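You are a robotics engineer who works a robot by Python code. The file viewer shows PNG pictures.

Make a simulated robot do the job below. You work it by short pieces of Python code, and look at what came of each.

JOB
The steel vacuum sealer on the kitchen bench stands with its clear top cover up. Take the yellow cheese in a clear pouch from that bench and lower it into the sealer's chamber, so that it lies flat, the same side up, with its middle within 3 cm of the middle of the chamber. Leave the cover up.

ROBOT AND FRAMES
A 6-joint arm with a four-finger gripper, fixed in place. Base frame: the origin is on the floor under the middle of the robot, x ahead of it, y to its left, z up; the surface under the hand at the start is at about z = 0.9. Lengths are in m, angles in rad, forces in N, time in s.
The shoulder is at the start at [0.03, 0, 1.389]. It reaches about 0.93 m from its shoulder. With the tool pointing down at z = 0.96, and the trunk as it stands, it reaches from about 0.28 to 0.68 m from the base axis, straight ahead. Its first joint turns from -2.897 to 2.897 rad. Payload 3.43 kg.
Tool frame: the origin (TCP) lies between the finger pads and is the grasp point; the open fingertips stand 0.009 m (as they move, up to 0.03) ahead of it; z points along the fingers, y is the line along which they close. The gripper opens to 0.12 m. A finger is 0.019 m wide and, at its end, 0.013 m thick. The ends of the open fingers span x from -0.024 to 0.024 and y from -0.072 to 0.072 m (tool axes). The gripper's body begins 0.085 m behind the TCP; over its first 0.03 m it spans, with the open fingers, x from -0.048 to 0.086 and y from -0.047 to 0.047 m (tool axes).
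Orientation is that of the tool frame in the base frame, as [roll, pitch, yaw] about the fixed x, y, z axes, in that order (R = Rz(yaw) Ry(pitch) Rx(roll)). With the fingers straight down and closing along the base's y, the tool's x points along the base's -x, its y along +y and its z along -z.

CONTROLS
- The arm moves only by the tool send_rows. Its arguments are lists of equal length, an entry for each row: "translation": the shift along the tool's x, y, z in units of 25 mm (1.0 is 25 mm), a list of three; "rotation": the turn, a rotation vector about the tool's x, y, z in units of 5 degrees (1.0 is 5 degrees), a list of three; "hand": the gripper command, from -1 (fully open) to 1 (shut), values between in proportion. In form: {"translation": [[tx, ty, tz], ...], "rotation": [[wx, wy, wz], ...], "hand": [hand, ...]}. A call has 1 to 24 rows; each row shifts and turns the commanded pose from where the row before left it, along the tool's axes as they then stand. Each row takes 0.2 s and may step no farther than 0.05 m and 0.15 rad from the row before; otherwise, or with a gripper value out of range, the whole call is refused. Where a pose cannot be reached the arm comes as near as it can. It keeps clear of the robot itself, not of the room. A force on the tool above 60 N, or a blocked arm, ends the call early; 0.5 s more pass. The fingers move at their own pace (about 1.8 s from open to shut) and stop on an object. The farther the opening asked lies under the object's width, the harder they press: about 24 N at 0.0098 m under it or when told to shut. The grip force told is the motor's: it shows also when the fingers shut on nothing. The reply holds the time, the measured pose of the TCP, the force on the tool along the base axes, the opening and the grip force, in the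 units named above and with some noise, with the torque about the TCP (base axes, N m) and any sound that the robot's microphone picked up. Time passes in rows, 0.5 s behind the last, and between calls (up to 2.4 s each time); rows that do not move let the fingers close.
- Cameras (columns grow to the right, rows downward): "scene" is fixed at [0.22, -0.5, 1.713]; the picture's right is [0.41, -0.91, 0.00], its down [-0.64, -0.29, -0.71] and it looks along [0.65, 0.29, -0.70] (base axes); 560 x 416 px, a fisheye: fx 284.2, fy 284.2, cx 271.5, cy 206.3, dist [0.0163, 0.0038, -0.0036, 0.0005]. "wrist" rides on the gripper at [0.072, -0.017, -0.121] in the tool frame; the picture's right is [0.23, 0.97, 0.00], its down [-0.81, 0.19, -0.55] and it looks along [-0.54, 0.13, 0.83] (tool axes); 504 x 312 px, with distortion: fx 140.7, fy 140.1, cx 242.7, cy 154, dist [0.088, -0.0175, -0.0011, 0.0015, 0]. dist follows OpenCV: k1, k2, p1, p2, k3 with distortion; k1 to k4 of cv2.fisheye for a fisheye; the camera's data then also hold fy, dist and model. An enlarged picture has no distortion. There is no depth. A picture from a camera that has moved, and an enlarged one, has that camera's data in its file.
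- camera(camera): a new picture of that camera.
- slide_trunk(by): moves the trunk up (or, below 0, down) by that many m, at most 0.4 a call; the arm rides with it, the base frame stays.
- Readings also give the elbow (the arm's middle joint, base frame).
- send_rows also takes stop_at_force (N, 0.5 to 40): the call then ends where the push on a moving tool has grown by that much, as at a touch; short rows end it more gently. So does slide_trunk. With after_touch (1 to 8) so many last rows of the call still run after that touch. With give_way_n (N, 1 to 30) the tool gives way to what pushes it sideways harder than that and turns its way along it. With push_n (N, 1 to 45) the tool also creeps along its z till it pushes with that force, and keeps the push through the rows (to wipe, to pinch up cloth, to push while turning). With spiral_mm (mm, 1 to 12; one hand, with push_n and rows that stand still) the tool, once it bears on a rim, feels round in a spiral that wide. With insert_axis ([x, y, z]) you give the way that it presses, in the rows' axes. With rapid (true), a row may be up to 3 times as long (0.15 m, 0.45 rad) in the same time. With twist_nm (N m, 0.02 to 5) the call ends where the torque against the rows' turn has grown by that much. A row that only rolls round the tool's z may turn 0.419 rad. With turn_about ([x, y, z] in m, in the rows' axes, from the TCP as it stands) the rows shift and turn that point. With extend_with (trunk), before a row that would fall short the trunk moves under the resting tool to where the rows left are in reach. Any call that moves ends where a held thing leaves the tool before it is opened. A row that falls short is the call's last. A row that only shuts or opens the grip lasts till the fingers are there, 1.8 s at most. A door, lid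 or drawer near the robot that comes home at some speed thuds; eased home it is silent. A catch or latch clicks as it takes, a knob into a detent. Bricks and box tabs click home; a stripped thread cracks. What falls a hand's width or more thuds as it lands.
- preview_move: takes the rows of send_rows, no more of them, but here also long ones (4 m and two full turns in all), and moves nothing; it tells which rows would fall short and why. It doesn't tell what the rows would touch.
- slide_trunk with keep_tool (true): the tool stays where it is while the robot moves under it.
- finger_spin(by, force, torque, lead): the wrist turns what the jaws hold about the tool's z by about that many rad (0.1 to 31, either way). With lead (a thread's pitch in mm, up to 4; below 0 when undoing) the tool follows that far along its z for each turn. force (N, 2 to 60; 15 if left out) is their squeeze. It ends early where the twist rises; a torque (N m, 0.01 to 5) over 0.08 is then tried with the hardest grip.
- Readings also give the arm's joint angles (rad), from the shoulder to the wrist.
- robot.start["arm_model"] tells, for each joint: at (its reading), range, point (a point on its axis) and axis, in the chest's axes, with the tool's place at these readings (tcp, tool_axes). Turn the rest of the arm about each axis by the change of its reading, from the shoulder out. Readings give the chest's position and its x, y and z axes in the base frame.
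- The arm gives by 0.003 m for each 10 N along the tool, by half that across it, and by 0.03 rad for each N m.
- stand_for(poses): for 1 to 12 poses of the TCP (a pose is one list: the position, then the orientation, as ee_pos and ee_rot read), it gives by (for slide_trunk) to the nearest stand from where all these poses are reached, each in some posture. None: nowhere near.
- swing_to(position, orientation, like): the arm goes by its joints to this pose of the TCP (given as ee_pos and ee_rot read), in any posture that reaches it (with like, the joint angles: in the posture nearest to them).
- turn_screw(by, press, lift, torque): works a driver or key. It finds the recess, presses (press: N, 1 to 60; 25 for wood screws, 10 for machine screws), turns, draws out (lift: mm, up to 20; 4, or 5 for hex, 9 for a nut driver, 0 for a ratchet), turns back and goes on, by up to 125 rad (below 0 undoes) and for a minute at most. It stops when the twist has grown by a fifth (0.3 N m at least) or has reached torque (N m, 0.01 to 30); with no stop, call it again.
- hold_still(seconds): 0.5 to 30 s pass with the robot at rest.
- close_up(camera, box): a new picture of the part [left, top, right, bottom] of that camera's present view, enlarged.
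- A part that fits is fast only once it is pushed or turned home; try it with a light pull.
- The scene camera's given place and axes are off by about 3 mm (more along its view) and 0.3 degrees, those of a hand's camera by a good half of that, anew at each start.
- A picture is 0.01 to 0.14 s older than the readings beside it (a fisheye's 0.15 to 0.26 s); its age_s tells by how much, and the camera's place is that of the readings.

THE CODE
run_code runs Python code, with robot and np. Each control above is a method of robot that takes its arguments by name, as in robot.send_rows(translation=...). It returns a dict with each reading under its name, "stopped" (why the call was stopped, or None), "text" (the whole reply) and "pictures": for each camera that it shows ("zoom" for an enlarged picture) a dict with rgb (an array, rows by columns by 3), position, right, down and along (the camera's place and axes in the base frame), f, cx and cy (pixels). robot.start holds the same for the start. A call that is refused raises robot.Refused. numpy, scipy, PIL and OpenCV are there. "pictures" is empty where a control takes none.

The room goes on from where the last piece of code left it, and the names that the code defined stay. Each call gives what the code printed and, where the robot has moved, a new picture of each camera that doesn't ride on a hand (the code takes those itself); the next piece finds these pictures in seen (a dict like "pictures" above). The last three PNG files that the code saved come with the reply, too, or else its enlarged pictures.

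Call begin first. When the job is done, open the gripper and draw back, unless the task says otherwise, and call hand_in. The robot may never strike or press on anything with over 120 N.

Request:
begin()

```text
The code runs in /workdir/runs/start0.
clock: 0.0
ee_pos: [0.4581, 0.0847, 1.3594]
ee_rot: [3.141, 0.0, 3.14]
ft_force: [0.5, 0.4, -0.5]
moment: [0.0, -0.02, -0.01]
finger_gap: 0.1197
gripper_force: 0.1
joint angles: [-0.195, 0.265, 0.0, 1.772, 0.0, 1.105, 0.195]
elbow: [0.1561, 0.0252, 1.7176]
trunk travel left (down, up): [-0.3, 0.14]
chest position: [0.0005, -0.0006, 1.3885]
chest axes: [[1.0, 0.0, 0.0], [0.0, 1.0, 0.0], [0.0, 0.0, 1.0]]
at 0 s; pictures: scene
```

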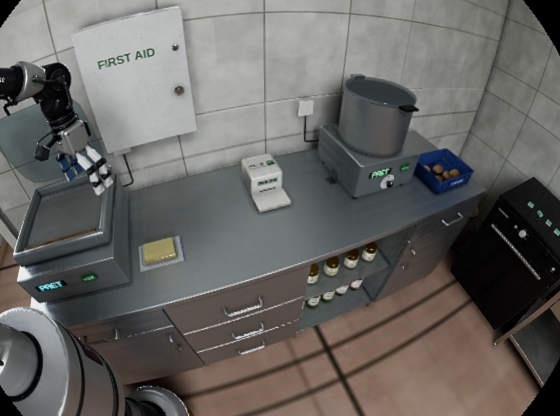

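```python
from PIL import Image
print(robot.start.keys())
print(robot.start['arm_model'])
def save(p,name,s=1):
    im=Image.fromarray(np.asarray(p['rgb']).astype(np.uint8))
    if s!=1: im=im.resize((im.width*s,im.height*s),Image.LANCZOS)
    im.save(name)
def info(p): return {k:v for k,v in p.items() if k!='rgb'}
r=robot.camera(camera='wrist'); pw=r['pictures']['wrist']; print(info(pw)); save(pw,'w.png',2)
r=robot.close_up(camera='scene',box=[0,90,210,320]); pz=r['pictures']['zoom']; print(info(pz)); save(pz,'z.png')
r=robot.close_up(camera='scene',box=[120,215,200,285]); pz2=r['pictures']['zoom']; print(info(pz2)); save(pz2,'z2.png')
print(info(robot.start['pictures']['scene']))
```

```text
dict_keys(['stopped', 'text', 'clock', 'ee_pos', 'ee_rot', 'ft_force', 'moment', 'finger_gap', 'gripper_force', 'joint angles', 'elbow', 'trunk travel left (down, up)', 'chest position', 'chest axes', 'pictures', 'arm_model'])
{'at': [-0.196, 0.26599, 0.0, 1.77099, 0.0, 1.10462, 0.196], 'range': [[-2.86234, 2.86234], [-1.46608, 2.05949], [0.0, 0.0], [0.03491, 2.56563], [-2.86234, 2.86234], [-2.00713, 2.00713], [-3.00197, 3.00197]], 'point': [[0.03, 0.0, -0.1638], [0.03, 0.0, 0.0], [0.0574, 0.0054, 0.1023], [0.1562, 0.0251, 0.3314], [0.264, 0.0465, 0.3175], [0.4585, 0.0851, 0.2178], [0.4585, 0.0851, 0.1478]], 'axis': [[0.0, 0.0, -1.0], [-0.1947, 0.9809, 0.0], [0.0, 0.0, 0.0], [-0.1947, 0.9809, 0.0], [0.8762, 0.1739, -0.4495], [-0.1947, 0.9809, 0.0], [0.0, 0.0, -1.0]], 'slides': [False, False, False, False, False, False, False], 'tcp': [0.4585, 0.0851, -0.0302], 'tool_axes': [[-1.0, 0.0, 0.0], [0.0, 1.0, 0.0], [0.0, 0.0, -1.0]]}
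{'position': array([0.3873, 0.0683, 1.4787]), 'right': array([-2.296e-01,  9.732e-01,  4.000e-04]), 'down': array([0.8106, 0.1911, 0.5535]), 'along': array([ 0.5386,  0.1274, -0.8329]), 'f': 140.7, 'cx': 242.7, 'cy': 154.0, 'fy': 140.1, 'dist': array([ 0.088 , -0.0175, -0.0011,  0.0015,  0.    ]), 'model': 'radial', 'age_s': 0.038}
{'position': array([ 0.22 , -0.5  ,  1.713]), 'right': array([ 0.4114, -0.9115,  0.    ]), 'down': array([-0.6377, -0.2878, -0.7146]), 'along': array([ 0.6513,  0.2939, -0.6996]), 'f': 437.1, 'cx': 655.9, 'cy': 283.6, 'age_s': 0.203}
{'position': array([ 0.22 , -0.5  ,  1.713]), 'right': array([ 0.4114, -0.9115,  0.    ]), 'down': array([-0.6377, -0.2878, -0.7146]), 'along': array([ 0.6513,  0.2939, -0.6996]), 'f': 1616.4, 'cx': 974.9, 'cy': 1.3, 'age_s': 0.203}
{'position': array([ 0.22 , -0.5  ,  1.713]), 'right': array([ 0.4114, -0.9115,  0.    ]), 'down': array([-0.6377, -0.2878, -0.7146]), 'along': array([ 0.6513,  0.2939, -0.6996]), 'f': 284.2, 'cx': 271.5, 'cy': 206.3, 'fy': 284.2, 'dist': array([ 0.0163,  0.0038, -0.0036,  0.0005]), 'model': 'fisheye', 'age_s': 0.203}
at 0 s; pictures: w.png, z.png, z2.png
```

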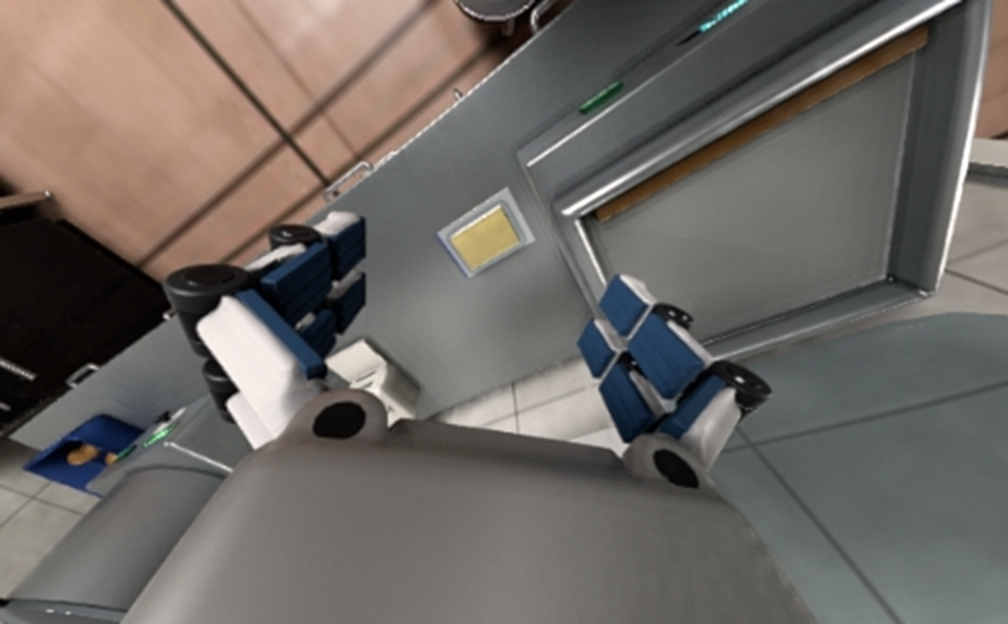

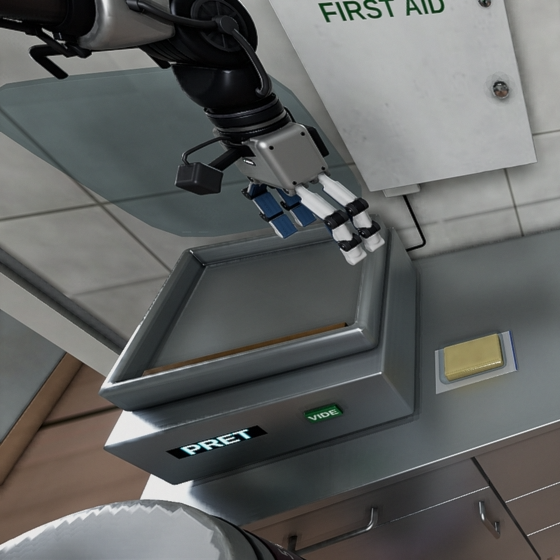

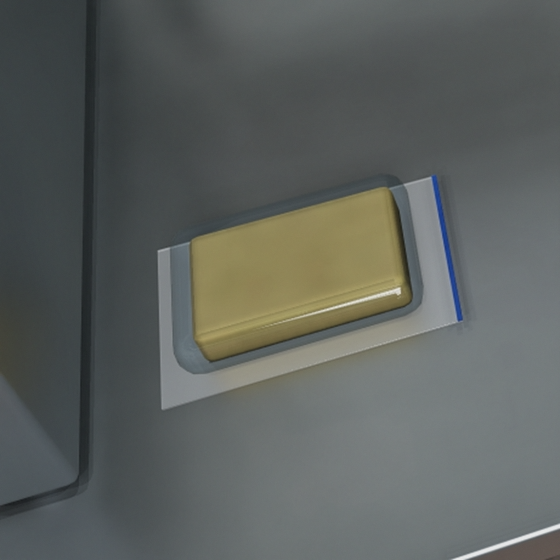

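```python
import cv2
from scipy.spatial.transform import Rotation as Rot
def ray(p,u,v):
    fx=p['f']; fy=p.get('fy',fx)
    K=np.array([[fx,0,p['cx']],[0,fy,p['cy']],[0,0,1.]])
    pt=np.array([[[u,v]]],float)
    if p.get('model')=='fisheye': x,y=cv2.fisheye.undistortPoints(pt,K,np.array(p['dist'],float))[0,0]
    elif 'dist' in p: x,y=cv2.undistortPointsIter(pt,K,np.array(p['dist'],float),None,None,(3,100,1e-9))[0,0]
    else: x,y=(u-p['cx'])/fx,(v-p['cy'])/fy
    d=x*np.array(p['right'])+y*np.array(p['down'])+np.array(p['along'])
    return np.array(p['position']),d/np.linalg.norm(d)
def onz(p,u,v,z):
    o,d=ray(p,u,v); return o+d*(z-o[2])/d[2]
def tri(*obs):
    A=np.zeros((3,3));b=np.zeros(3);rs=[]
    for p,u,v in obs:
        o,d=ray(p,u,v);M=np.eye(3)-np.outer(d,d);A+=M;b+=M@o;rs.append((o,M))
    X=np.linalg.solve(A,b)
    return X,[round(float(np.linalg.norm(M@(X-o))),4) for o,M in rs]
def proj(p,X):
    X=np.atleast_2d(X)-np.array(p['position'])
    c=np.stack([X@np.array(p['right']),X@np.array(p['down']),X@np.array(p['along'])],1)
    fx=p['f']; fy=p.get('fy',fx)
    K=np.array([[fx,0,p['cx']],[0,fy,p['cy']],[0,0,1.]])
    if p.get('model')=='fisheye': return cv2.fisheye.projectPoints(c[None],np.zeros(3),np.zeros(3),K,np.array(p['dist'],float))[0][0]
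    return cv2.projectPoints(c,np.zeros(3),np.zeros(3),K,np.array(p.get('dist',np.zeros(5)),float))[0][:,0]
np.set_printoptions(precision=4,suppress=True)
wz1=robot.close_up(camera='wrist',box=[205,80,285,150])['pictures']['zoom']; save(wz1,'wz1.png'); print(info(wz1),wz1['rgb'].shape)
wz2=robot.close_up(camera='wrist',box=[250,0,504,200])['pictures']['zoom']; save(wz2,'wz2.png'); print(info(wz2),wz2['rgb'].shape)
sz3=robot.close_up(camera='scene',box=[5,160,140,310])['pictures']['zoom']; save(sz3,'sz3.png'); print(info(sz3))
for uv in [(158,250),(162,409),(462,321),(436,176)]: print(onz(pz2,*uv,0.9))
```

```text
{'position': array([0.3873, 0.0683, 1.4787]), 'right': array([-0.2296,  0.9732,  0.0004]), 'down': array([0.8106, 0.1911, 0.5535]), 'along': array([ 0.5386,  0.1274, -0.8329]), 'f': 641.2, 'cx': 241.9, 'cy': 330.5, 'age_s': 0.038} (313, 504, 3)
{'position': array([0.3873, 0.0683, 1.4787]), 'right': array([-0.2296,  0.9732,  0.0004]), 'down': array([0.8106, 0.1911, 0.5535]), 'along': array([ 0.5386,  0.1274, -0.8329]), 'f': 232.1, 'cx': 99.9, 'cy': 236.9, 'age_s': 0.038} (313, 504, 3)
{'position': array([ 0.22 , -0.5  ,  1.713]), 'right': array([ 0.4114, -0.9115,  0.    ]), 'down': array([-0.6377, -0.2878, -0.7146]), 'along': array([ 0.6513,  0.2939, -0.6996]), 'f': 608.4, 'cx': 863.2, 'cy': 182.7, 'age_s': 0.203}
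[0.5667 0.2133 0.9   ]
[0.482  0.1281 0.9   ]
[0.6015 0.0087 0.9   ]
[0.6859 0.0931 0.9   ]
at 0 s; pictures: wz1.png, wz2.png, sz3.png
```

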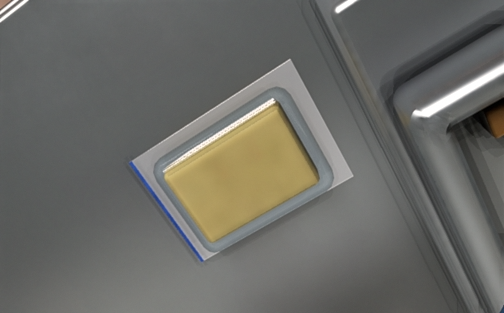

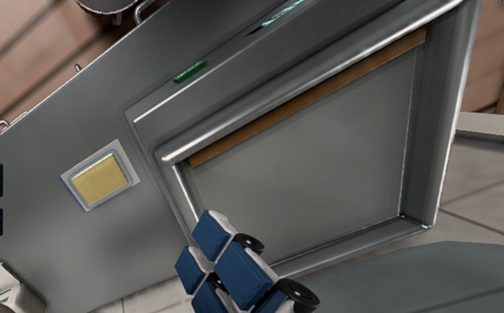

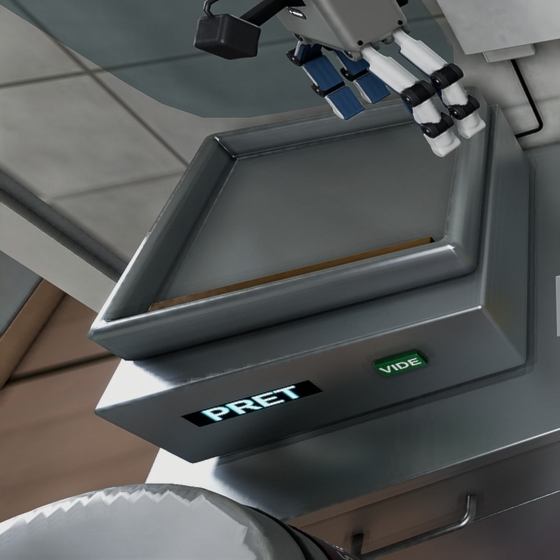

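```python
for a,b in [((158,250),(353,177)),((162,409),(290,59)),((462,321),(129,163)),((436,176),(203,261))]:
    print('pouch',tri((pz2,*a),(wz1,*b)))
for a,b in [((191,238),(319,180)),((197,338),(275,104)),((404,283),(165,175)),((388,187),(211,242))]:
    print('cheese',tri((pz2,*a),(wz1,*b)))
print('floor back left',tri((sz3,236,158),(wz2,402,216)))
print('rim back left',tri((sz3,212,136),(wz2,433,227)))
print('rim front right',tri((sz3,462,254),(wz2,164,158)))
print('bar right',tri((sz3,431,237),(wz2,191,167)))
print('bar left',tri((sz3,152,304),(wz2,424,42)))
print('body front right',tri((sz3,482,307),(wz2,133,122)))
print('green',tri((sz3,401,364),(wz2,190,71)))
```

```text
pouch (array([0.5714, 0.2206, 0.8918]), [0.0011, 0.0011])
pouch (array([0.4849, 0.134 , 0.8922]), [0.0003, 0.0003])
pouch (array([0.6055, 0.0124, 0.8944]), [0.0012, 0.0012])
pouch (array([0.692 , 0.0997, 0.8913]), [0.0009, 0.0009])
cheese (array([0.5734, 0.1841, 0.92  ]), [0.0, 0.0])
cheese (array([0.5184, 0.1279, 0.921 ]), [0.0007, 0.0007])
cheese (array([0.6024, 0.0476, 0.9153]), [0.0002, 0.0002])
cheese (array([0.6564, 0.1017, 0.9184]), [0.0006, 0.0006])
floor back left (array([0.4699, 0.7374, 1.0483]), [0.002, 0.002])
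rim back left (array([0.4653, 0.7289, 1.1026]), [0.0032, 0.0032])
rim front right (array([0.4665, 0.198 , 1.0782]), [0.0009, 0.0009])
bar right (array([0.4654, 0.2422, 1.0942]), [0.0005, 0.0005])
bar left (array([0.251 , 0.4607, 1.0931]), [0.0015, 0.0015])
body front right (array([0.4278, 0.1354, 1.0465]), [0.0003, 0.0003])
green (array([0.3368, 0.2145, 0.9897]), [0.0013, 0.0013])
at 0 s; pictures: none, as the robot has not moved
```

```python
S2=np.sqrt(.5)
A_=np.array([S2,-S2,0]);B_=np.array([S2,S2,0])
def ab(X): X=np.asarray(X); return np.array([X@A_,X@B_,X[2]])
def xyz(a,b,z): return a*A_+b*B_+np.array([0,0,z])
def Rdown(yaw): # yaw about base z relative to the start orientation
    return Rot.from_euler('z',yaw,degrees=True)*Rot.from_matrix(np.diag([-1.,1,-1]))
state={'r':robot.start,'hand':-1.0}
def cur():
    r=state['r']; return np.array(r['ee_pos']),Rot.from_euler('xyz',r['ee_rot'])
def mkrows(P,R,step=0.03,rstep=0.1,hand=None,P0=None,R0=None):
    if P0 is None: P0,R0=cur()
    P=np.array(P,float); rv=(R0.inv()*R).as_rotvec()
    n=int(max(1,np.ceil(np.linalg.norm(P-P0)/step),np.ceil(np.linalg.norm(rv)/rstep)))
    T=[];W=[];Rk=R0
    for i in range(n):
        T.append((Rk.inv().apply((P-P0)/n)/0.025).tolist());W.append((rv/n/np.radians(5)).tolist());Rk=Rk*Rot.from_rotvec(rv/n)
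    h=state['hand'] if hand is None else hand
    return T,W,[h]*n
def rep(r):
    state['r']=r
    print('pos',np.array(r['ee_pos']),'ab',ab(r['ee_pos']),'rot',np.array(r['ee_rot']),'F',r['ft_force'],'M',r['moment'],'gap',r['finger_gap'],'gf',r['gripper_force'],'stop',r['stopped'])
def move(P,R,step=0.03,rstep=0.1,**kw):
    T,W,H=mkrows(P,R,step,rstep)
    for i in range(0,len(T),24):
        r=robot.send_rows(translation=T[i:i+24],rotation=W[i:i+24],hand=H[i:i+24],**kw); rep(r)
        if r['stopped']: print(r['text']);break
    return r
def prev(P,R):
    T,W,H=mkrows(P,R,0.05,0.14)
    print(robot.preview_move(translation=T,rotation=W,hand=H)['text'])
Rg=Rdown(135); e=Rg.as_euler('xyz').tolist(); print(e,Rg.as_matrix())
print(robot.stand_for(poses=[[0.588,0.115,0.915]+e,[0.588,0.115,1.2]+e,[0.465,0.465,1.2]+e,[0.465,0.465,1.06]+e])['text'])
prev([0.53,0.10,1.25],Rg)
```

```text
[-3.141592653589793, 0.0, -0.7853981633974485] [[ 0.7071 -0.7071  0.    ]
 [-0.7071 -0.7071  0.    ]
 [-0.      0.     -1.    ]]
by: 0.0
every row is in reach
at 0 s; pictures: scene
```

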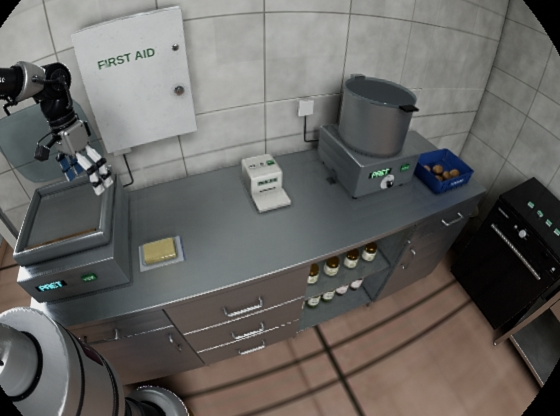

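```python
move([0.53,0.10,1.30],Rg)
r=robot.camera(camera='wrist'); pw2=r['pictures']['wrist']; save(pw2,'w.png',2); print(r['text'])
```

```text
pos [0.531  0.0996 1.2989] ab [0.305  0.4459 1.2989] rot [ 3.141  0.002 -0.784] F [-0.9, -0.4, 0.2] M [-0.03, 0.02, -0.01] gap 0.1197 gf 0.1 stop None
taken
at 5 s; pictures: scene, w.png
```

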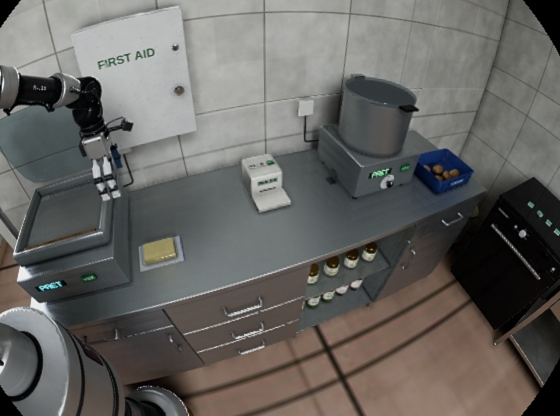

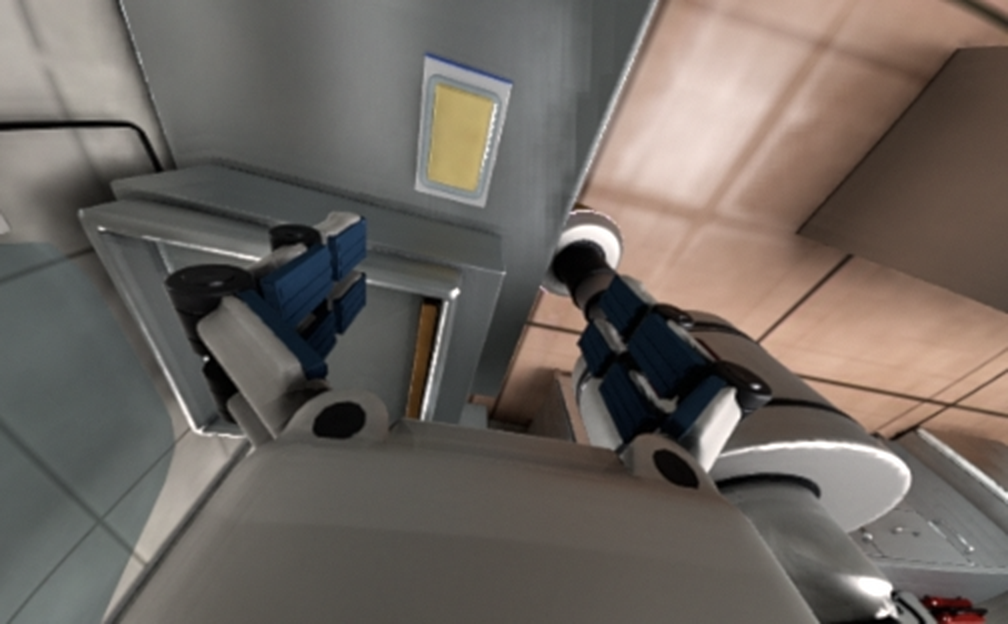

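```python
sz4=robot.close_up(camera='scene',box=[0,90,140,270])['pictures']['zoom']; save(sz4,'sz4.png',2)
wz3=robot.close_up(camera='wrist',box=[0,60,270,260])['pictures']['zoom']; save(wz3,'wz3.png',2)
wz4=robot.close_up(camera='wrist',box=[190,15,280,115])['pictures']['zoom']; save(wz4,'wz4.png',2)
```

```text
at 5 s; pictures: sz4.png, wz3.png, wz4.png
```

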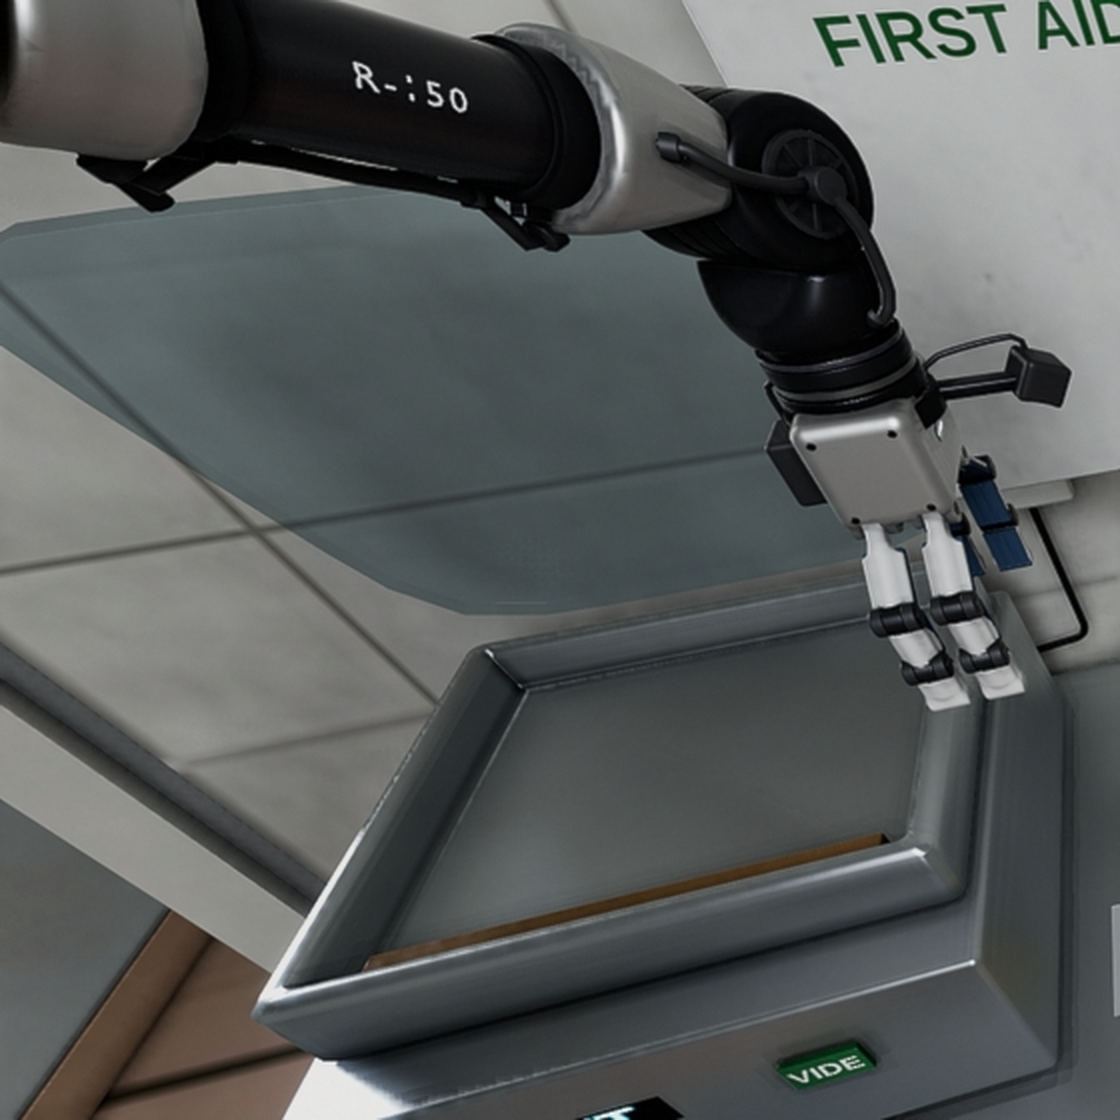

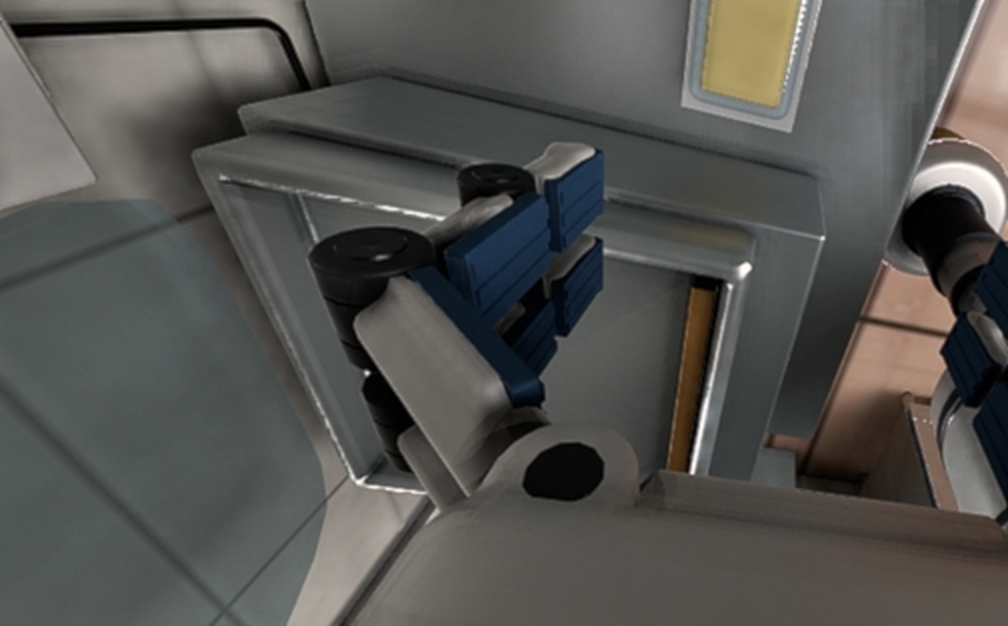

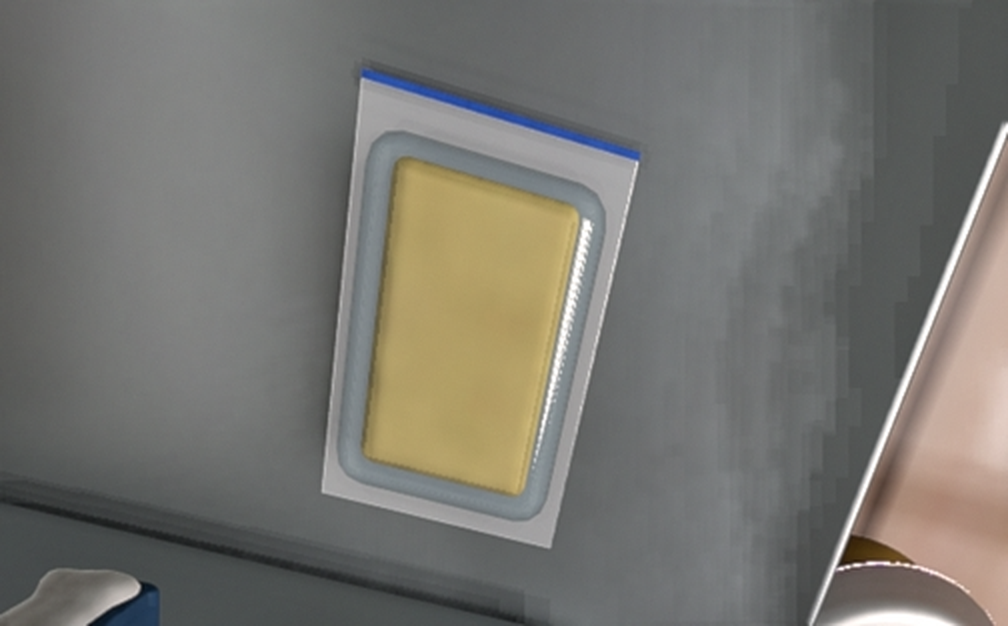

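```python
def T_(name,*o):
    X,e=tri(*o); print(name,ab(X),e); return X
for a,b,c in [((158,250),(353,177),(322,492)),((162,409),(290,59),(551,548)),((462,321),(129,163),(640,154)),((436,176),(203,261),(362,69))]:
    T_('pouch',(pz2,*a),(wz1,*b),(wz4,c[0]/2,c[1]/2)); T_('  wrist only',(wz1,*b),(wz4,c[0]/2,c[1]/2))
T_('body FR',(sz3,482,307),(wz2,133,122),(wz3,823/2,237/2))
T_('rim FR',(sz4,922/2,850/2),(wz2,166,158),(wz3,742/2,272/2))
T_('bar R back top',(sz4,882/2,835/2),(wz2,191,167),(wz3,692/2,287/2))
T_('floor BL',(sz4,524/2,688/2),(wz2,402,216),(wz3,383/2,455/2))
T_('rim BL',(sz4,487/2,651/2),(wz2,430,226),(wz3,358/2,482/2))
for z in (1.09,1.1):
    print(z,'FL',ab(onz(sz4,270/2,998/2,z)),'BR',ab(onz(wz3,220/2,178/2,z)))
# cover left edge on plane a=-0.19
for uv in [(465,612),(380,585),(0,345),(0,235),(30,220),(350,187)]:
    o,d=ray(sz4,uv[0]/2,uv[1]/2); t=(-0.19-o@A_)/(d@A_); print(uv,ab(o+t*d))
for uv in [(0,212),(60,200),(150,203),(165,215)]:
    o,d=ray(wz3,uv[0]/2,uv[1]/2); t=(0.19-o@A_)/(d@A_); print(uv,ab(o+t*d))
```

```text
pouch [0.2479 0.5559 0.8974] [0.0016, 0.0025, 0.0021]
  wrist only [0.2487 0.5531 0.9091] [0.0007, 0.0007]
pouch [0.2479 0.4347 0.8973] [0.0016, 0.0021, 0.0021]
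  wrist only [0.2482 0.4343 0.9072] [0.0007, 0.0007]
pouch [0.4185 0.435  0.8972] [0.0011, 0.0023, 0.0016]
  wrist only [0.4162 0.4347 0.9081] [0.0005, 0.0005]
pouch [0.4183 0.5569 0.8945] [0.0008, 0.0021, 0.0015]
  wrist only [0.4164 0.5547 0.9031] [0.0012, 0.0012]
body FR [0.2066 0.3951 1.0527] [0.0028, 0.0023, 0.0032]
rim FR [0.1897 0.4587 1.1099] [0.0037, 0.0008, 0.0032]
bar R back top [0.1582 0.4965 1.0993] [0.0023, 0.002, 0.0023]
floor BL [-0.1597  0.8124  1.082 ] [0.0067, 0.0007, 0.0066]
rim BL [-0.1659  0.818   1.1174] [0.005, 0.0027, 0.0024]
1.09 FL [-0.1964  0.49    1.09  ] BR [0.1645 0.8474 1.09  ]
1.1 FL [-0.1851  0.4789  1.1   ] BR [0.1709 0.8356 1.1   ]
(465, 612) [-0.19    0.8712  1.1216]
(380, 585) [-0.19    0.8214  1.1849]
(0, 345) [-0.19    0.7389  1.4172]
(0, 235) [-0.19    0.8042  1.4576]
(30, 220) [-0.19    0.8319  1.457 ]
(350, 187) [-0.19    1.139   1.3814]
(0, 212) [0.19   0.8333 1.2016]
(60, 200) [0.19   0.8285 1.1829]
(150, 203) [0.19   0.7987 1.1704]
(165, 215) [0.19   0.7827 1.1789]
at 5 s; pictures: none, as the robot has not moved
```

```python
move(xyz(0.36,0.495,1.12),Rg)
r=robot.camera(camera='wrist'); pw3=r['pictures']['wrist']; save(pw3,'w.png',2)
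sz5=robot.close_up(camera='scene',box=[0,90,140,270])['pictures']['zoom']; save(sz5,'sz5.png',2)
wz5=robot.close_up(camera='wrist',box=[170,30,310,170])['pictures']['zoom']; save(wz5,'wz5.png',2)
```

```text
pos [0.6047 0.0933 1.1188] ab [0.3616 0.4936 1.1188] rot [ 3.14   0.004 -0.786] F [0.4, 0.7, -0.1] M [0.02, -0.04, 0.0] gap 0.1197 gf 0.0 stop None
at 7 s; pictures: scene, w.png, sz5.png, wz5.png
```

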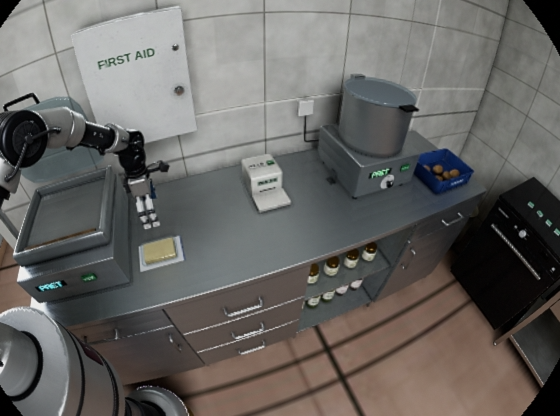

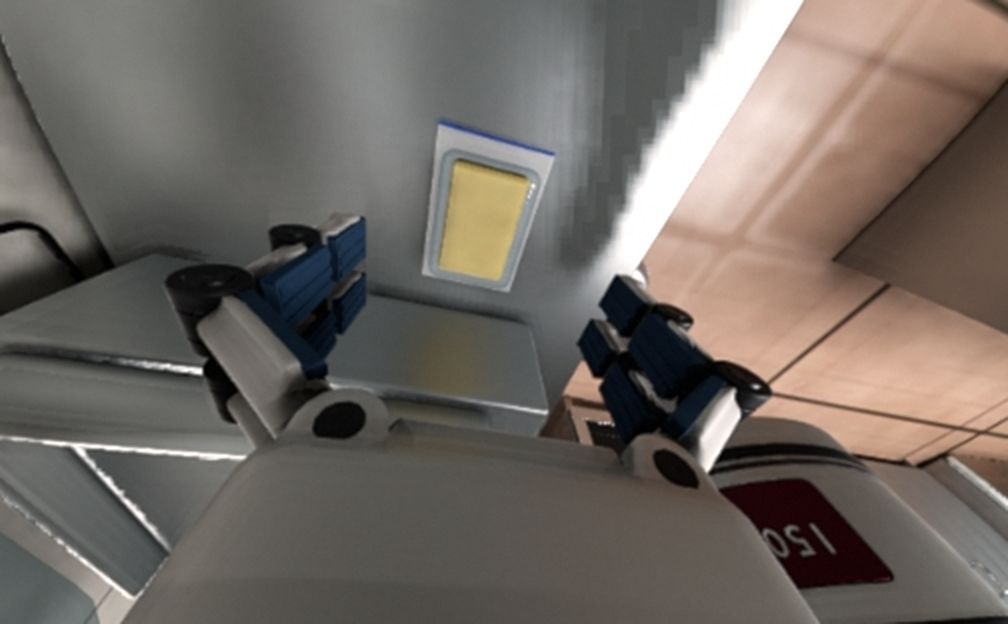

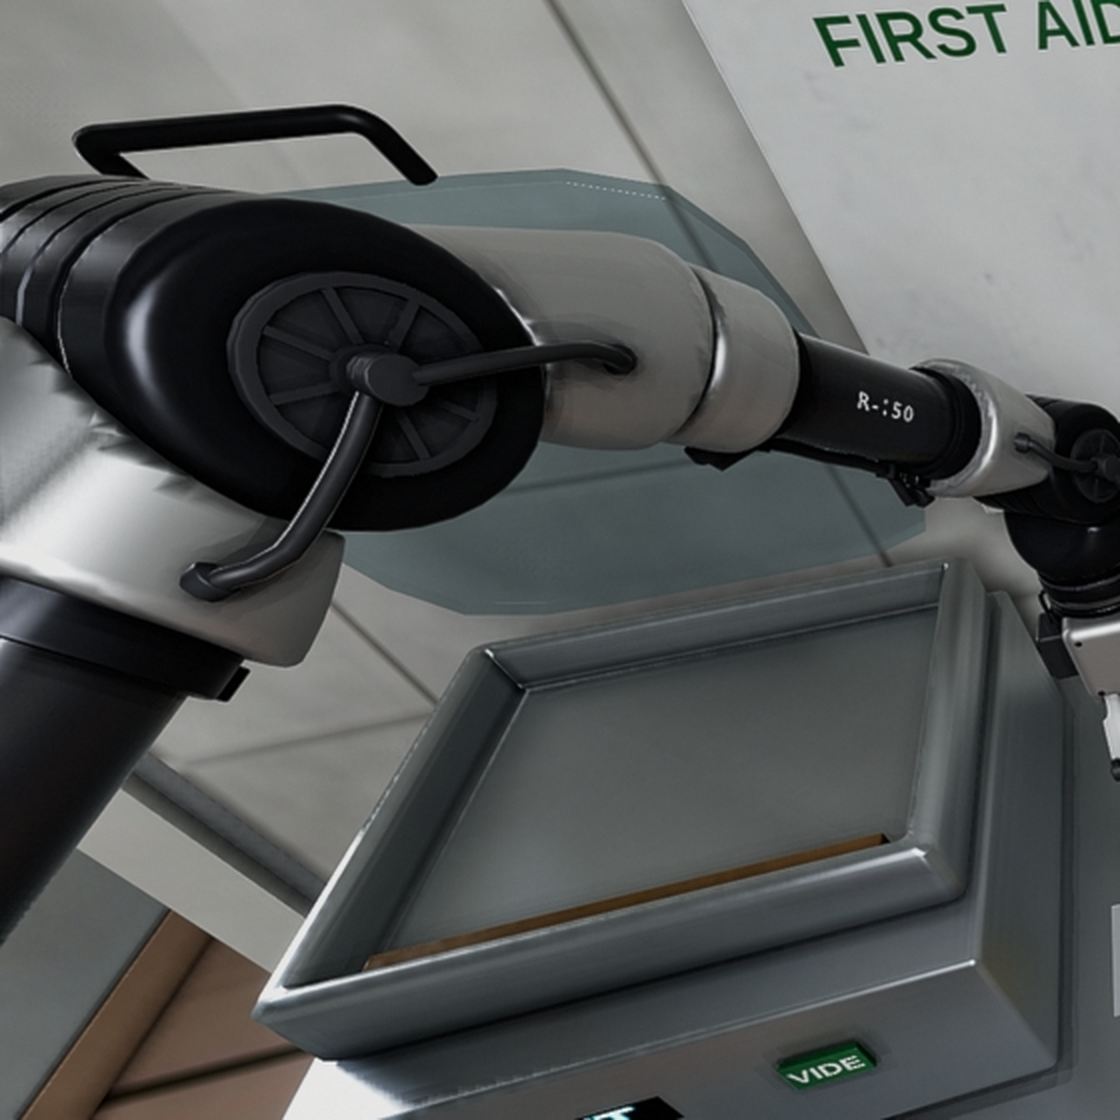

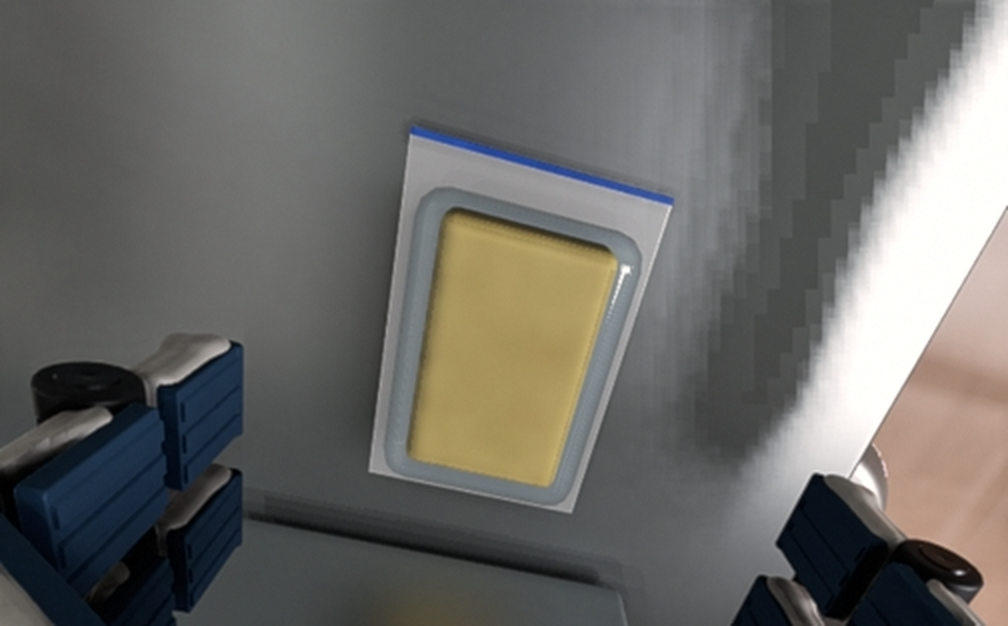

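```python
def sym(p,uvl,uvr,a0=0.0):
    o,d1=ray(p,*uvl);_,d2=ray(p,*uvr); o=ab(o);d1=ab(d1);d2=ab(d2)
    M=np.array([[d1[0],d2[0]],[d1[1],-d2[1]],[d1[2],-d2[2]]]);y=np.array([2*(a0-o[0]),0,0])
    t=np.linalg.lstsq(M,y,rcond=None)[0]; return o+t[0]*d1,o+t[1]*d2
h=lambda u,v:(u/2,v/2)
print('rim back',sym(sz5,h(487,651),h(946,565)))
print('rim front',sym(sz5,h(270,998),h(922,850)))
print('handle',sym(sz5,h(85,138),h(355,117)))
print('cover top',sym(sz5,h(30,220),h(560,169)))
print('cover top2',sym(sz5,h(0,238),h(665,186)))
for a,b,c,d in [((158,250),(353,177),(322,492),(369,471)),((162,409),(290,59),(551,548),(573,513)),((462,321),(129,163),(640,154),(673,200)),((436,176),(203,261),(362,69),(411,126))]:
    T_('pouch',(pz2,*a),(wz1,*b),(wz4,*h(*c)),(wz5,*h(*d))); T_('  wrist only',(wz1,*b),(wz4,*h(*c)),(wz5,*h(*d)))
for z in (0.925,0.93,0.935):
    print(z,[ab(onz(wz5,*h(*c),z)) for c in [(408,458),(552,488),(618,255),(446,208)]])
print('bulge',[ab(onz(wz5,*h(*c),0.915)) for c in [(400,330),(606,380),(480,492),(535,206)]])
```

```text
rim back (array([-0.1765,  0.8365,  1.1015]), array([0.1765, 0.836 , 1.1007]))
rim front (array([-0.1853,  0.4792,  1.0998]), array([0.1854, 0.4737, 1.0938]))
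handle (array([-0.0583,  0.7129,  1.5226]), array([0.0583, 0.7126, 1.5214]))
cover top (array([-0.1249,  0.7359,  1.4809]), array([0.1249, 0.7357, 1.4798]))
cover top2 (array([-0.1629,  0.7636,  1.4664]), array([0.163 , 0.7612, 1.4575]))
pouch [0.2479 0.5551 0.8992] [0.0025, 0.0026, 0.0013, 0.0012]
  wrist only [0.2486 0.5544 0.9045] [0.0011, 0.0012, 0.0007]
pouch [0.248  0.4338 0.8996] [0.0025, 0.0025, 0.0012, 0.0013]
  wrist only [0.2484 0.4343 0.9041] [0.0013, 0.0007, 0.001]
pouch [0.4182 0.4346 0.8981] [0.0014, 0.0025, 0.0011, 0.0008]
  wrist only [0.4173 0.4351 0.9042] [0.0007, 0.0011, 0.0007]
pouch [0.4182 0.5565 0.895 ] [0.0009, 0.0023, 0.0013, 0.0004]
  wrist only [0.4175 0.5557 0.8997] [0.0015, 0.0012, 0.0008]
0.925 [array([0.2731, 0.5327, 0.925 ]), array([0.2733, 0.4542, 0.925 ]), array([0.3929, 0.4561, 0.925 ]), array([0.3936, 0.5336, 0.925 ])]
0.93 [array([0.2756, 0.5323, 0.93  ]), array([0.2758, 0.4551, 0.93  ]), array([0.3935, 0.457 , 0.93  ]), array([0.3942, 0.5332, 0.93  ])]
0.935 [array([0.2782, 0.532 , 0.935 ]), array([0.2784, 0.456 , 0.935 ]), array([0.3942, 0.4579, 0.935 ]), array([0.3949, 0.5329, 0.935 ])]
bulge [array([0.335 , 0.5468, 0.915 ]), array([0.3343, 0.4418, 0.915 ]), array([0.2564, 0.491 , 0.915 ]), array([0.4022, 0.4962, 0.915 ])]
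at 7 s; pictures: none, as the robot has not moved
```

```python
def grip(hv,n=1):
    state['hand']=hv
    r=robot.send_rows(translation=[[0,0,0]]*n,rotation=[[0,0,0]]*n,hand=[hv]*n); rep(r); return r
fz=[]
for hv in (-1,-0.67,-0.33):
    r=grip(hv,3)
    p=robot.close_up(camera='wrist',box=[140,90,340,190])['pictures']['zoom']; fz.append((p,r)); save(p,f'f{len(fz)}.png',2)
grip(-1,3)
```

```text
pos [0.6049 0.0935 1.1189] ab [0.3616 0.4938 1.1189] rot [ 3.141  0.002 -0.786] F [0.2, -0.4, -0.4] M [-0.01, 0.01, 0.03] gap 0.1197 gf 0.0 stop None
pos [0.6048 0.0935 1.1189] ab [0.3615 0.4938 1.1189] rot [ 3.141  0.002 -0.786] F [-0.1, 0.6, -0.3] M [-0.01, 0.0, 0.0] gap 0.0996 gf 0.0 stop None
pos [0.6048 0.0935 1.1189] ab [0.3615 0.4938 1.1189] rot [ 3.141  0.002 -0.786] F [-0.4, 0.7, -0.3] M [-0.01, 0.01, -0.02] gap 0.0795 gf 0.1 stop None
pos [0.6048 0.0935 1.1189] ab [0.3615 0.4938 1.1189] rot [ 3.141  0.002 -0.786] F [-0.3, -1.6, 0.2] M [0.02, 0.02, -0.02] gap 0.1195 gf 0.1 stop None
at 12 s; pictures: scene, f1.png, f2.png, f3.png
```

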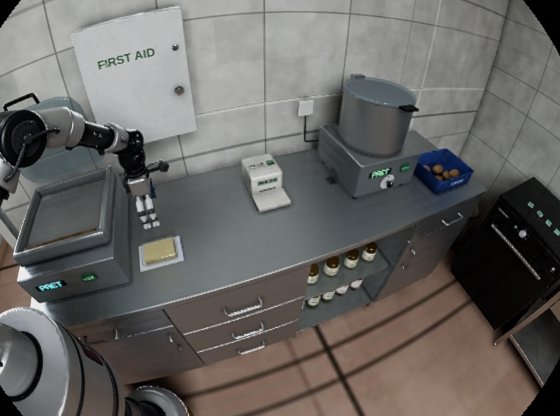

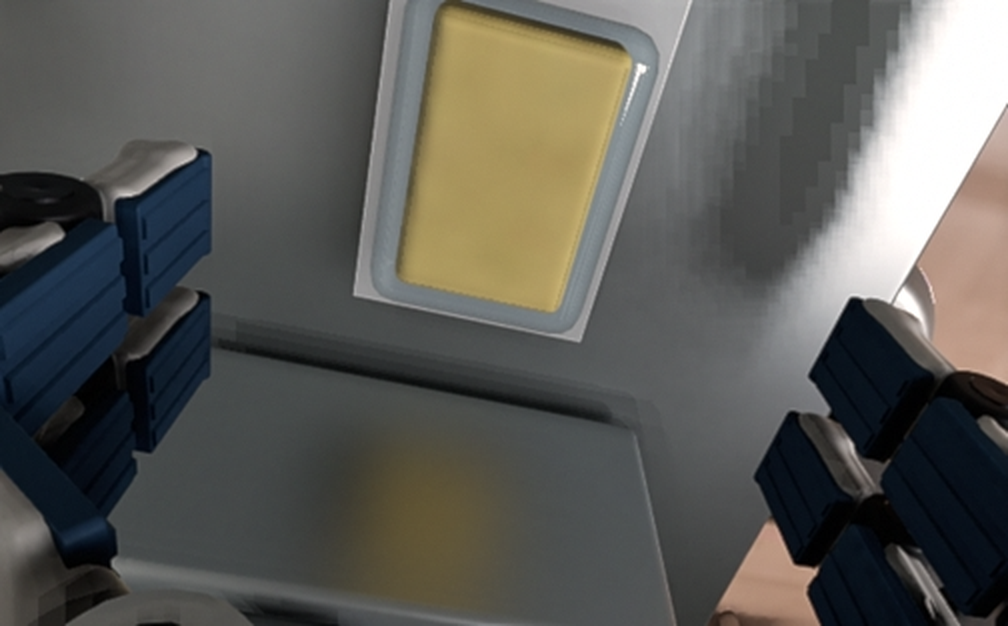

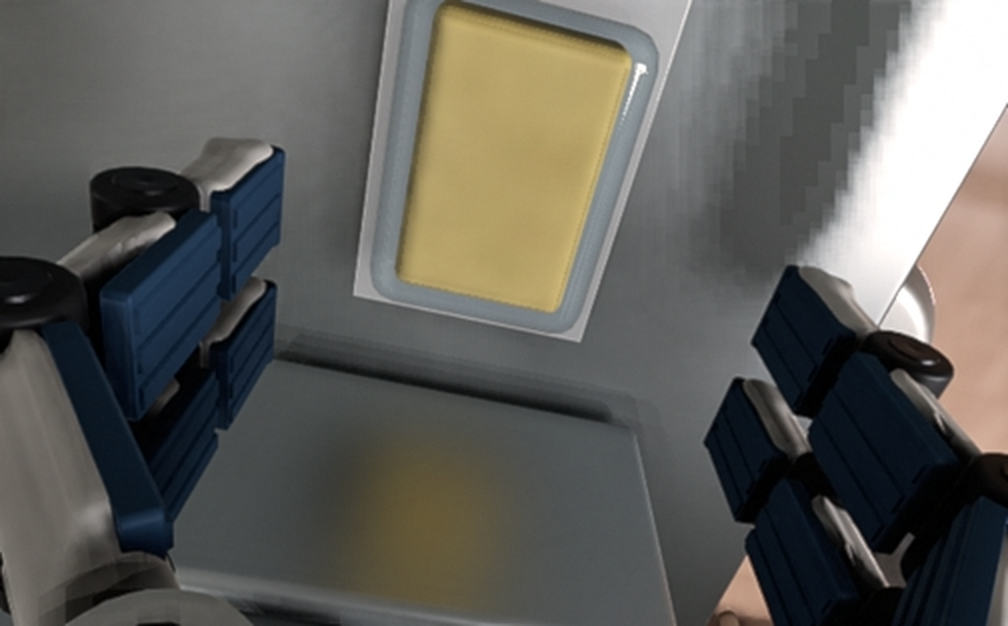

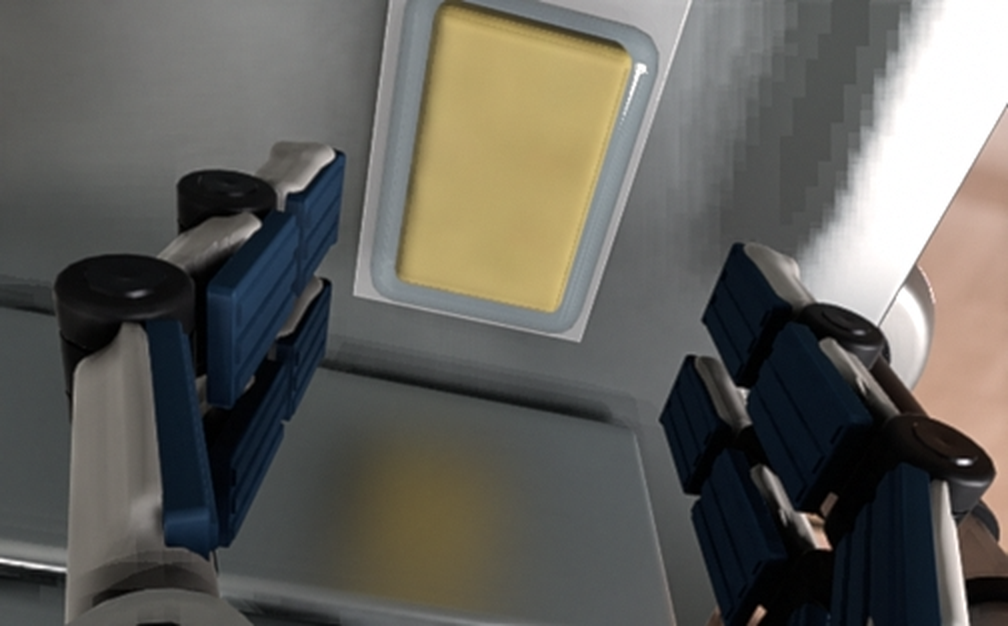

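```python
pts=[[(211,152),(211,295),(851,297),(790,411)],[(284,150),(276,284),(788,266),(736,378)],[(345,153),(331,281),(735,243),(689,355)]]
for (p,r),q in zip(fz,pts):
    R=Rot.from_euler('xyz',r['ee_rot']);P=np.array(r['ee_pos']);g=r['finger_gap']
    for uv,s,x in zip(q,(-1,-1,1,1),(0.024,-0.005,0.024,-0.005)):
        o,d=ray(p,*h(*uv));o=R.inv().apply(o-P);d=R.inv().apply(d)
        print(g,'by y',o+d*(s*g/2-o[1])/d[1],'by x',o+d*(x-o[0])/d[0])
```

```text
0.1197 by y [ 0.026  -0.0599  0.0007] by x [ 0.024  -0.0616  0.0059]
0.1197 by y [-0.0012 -0.0599  0.0013] by x [-0.005  -0.062   0.0077]
0.1197 by y [0.0232 0.0599 0.0085] by x [0.024  0.0586 0.0063]
0.1197 by y [-0.0048  0.0599  0.0082] by x [-0.005   0.06    0.0085]
0.0996 by y [ 0.0266 -0.0498  0.0077] by x [ 0.024  -0.0516  0.015 ]
0.0996 by y [ 0.0001 -0.0498  0.008 ] by x [-0.005  -0.052   0.0172]
0.0996 by y [0.023  0.0498 0.0181] by x [0.024  0.0484 0.0152]
0.0996 by y [-0.0047  0.0498  0.0174] by x [-0.005   0.05    0.0179]
0.0795 by y [ 0.0279 -0.0398  0.0096] by x [ 0.024  -0.0416  0.0211]
0.0795 by y [ 0.0025 -0.0398  0.0094] by x [-0.005  -0.042   0.0235]
0.0795 by y [0.0231 0.0398 0.0243] by x [0.024  0.0387 0.0216]
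0.0795 by y [-0.0046  0.0398  0.0233] by x [-0.005   0.0401  0.0241]
at 12 s; pictures: none, as the robot has not moved
```

```python
move(xyz(0.333,0.4948,1.05),Rg,step=0.02)
move(xyz(0.333,0.4948,0.965),Rg,step=0.01,stop_at_force=6)
r=robot.camera(camera='wrist'); pw4=r['pictures']['wrist']; save(pw4,'w.png',2)
wz6=robot.close_up(camera='wrist',box=[150,20,350,190])['pictures']['zoom']; save(wz6,'wz6.png',2)
sz6=robot.close_up(camera='scene',box=[110,190,210,290])['pictures']['zoom']; save(sz6,'sz6.png',2)
```

```text
pos [0.5836 0.1175 1.049 ] ab [0.3296 0.4958 1.049 ] rot [ 3.141  0.002 -0.786] F [1.3, 0.2, -0.4] M [-0.01, 0.0, -0.02] gap 0.1195 gf 0.2 stop None
pos [0.5873 0.1143 0.9684] ab [0.3345 0.4961 0.9684] rot [ 3.138 -0.007 -0.785] F [-0.4, -0.4, 0.7] M [0.02, 0.01, 0.02] gap 0.1195 gf 0.0 stop None
at 17 s; pictures: scene, w.png, wz6.png, sz6.png
```

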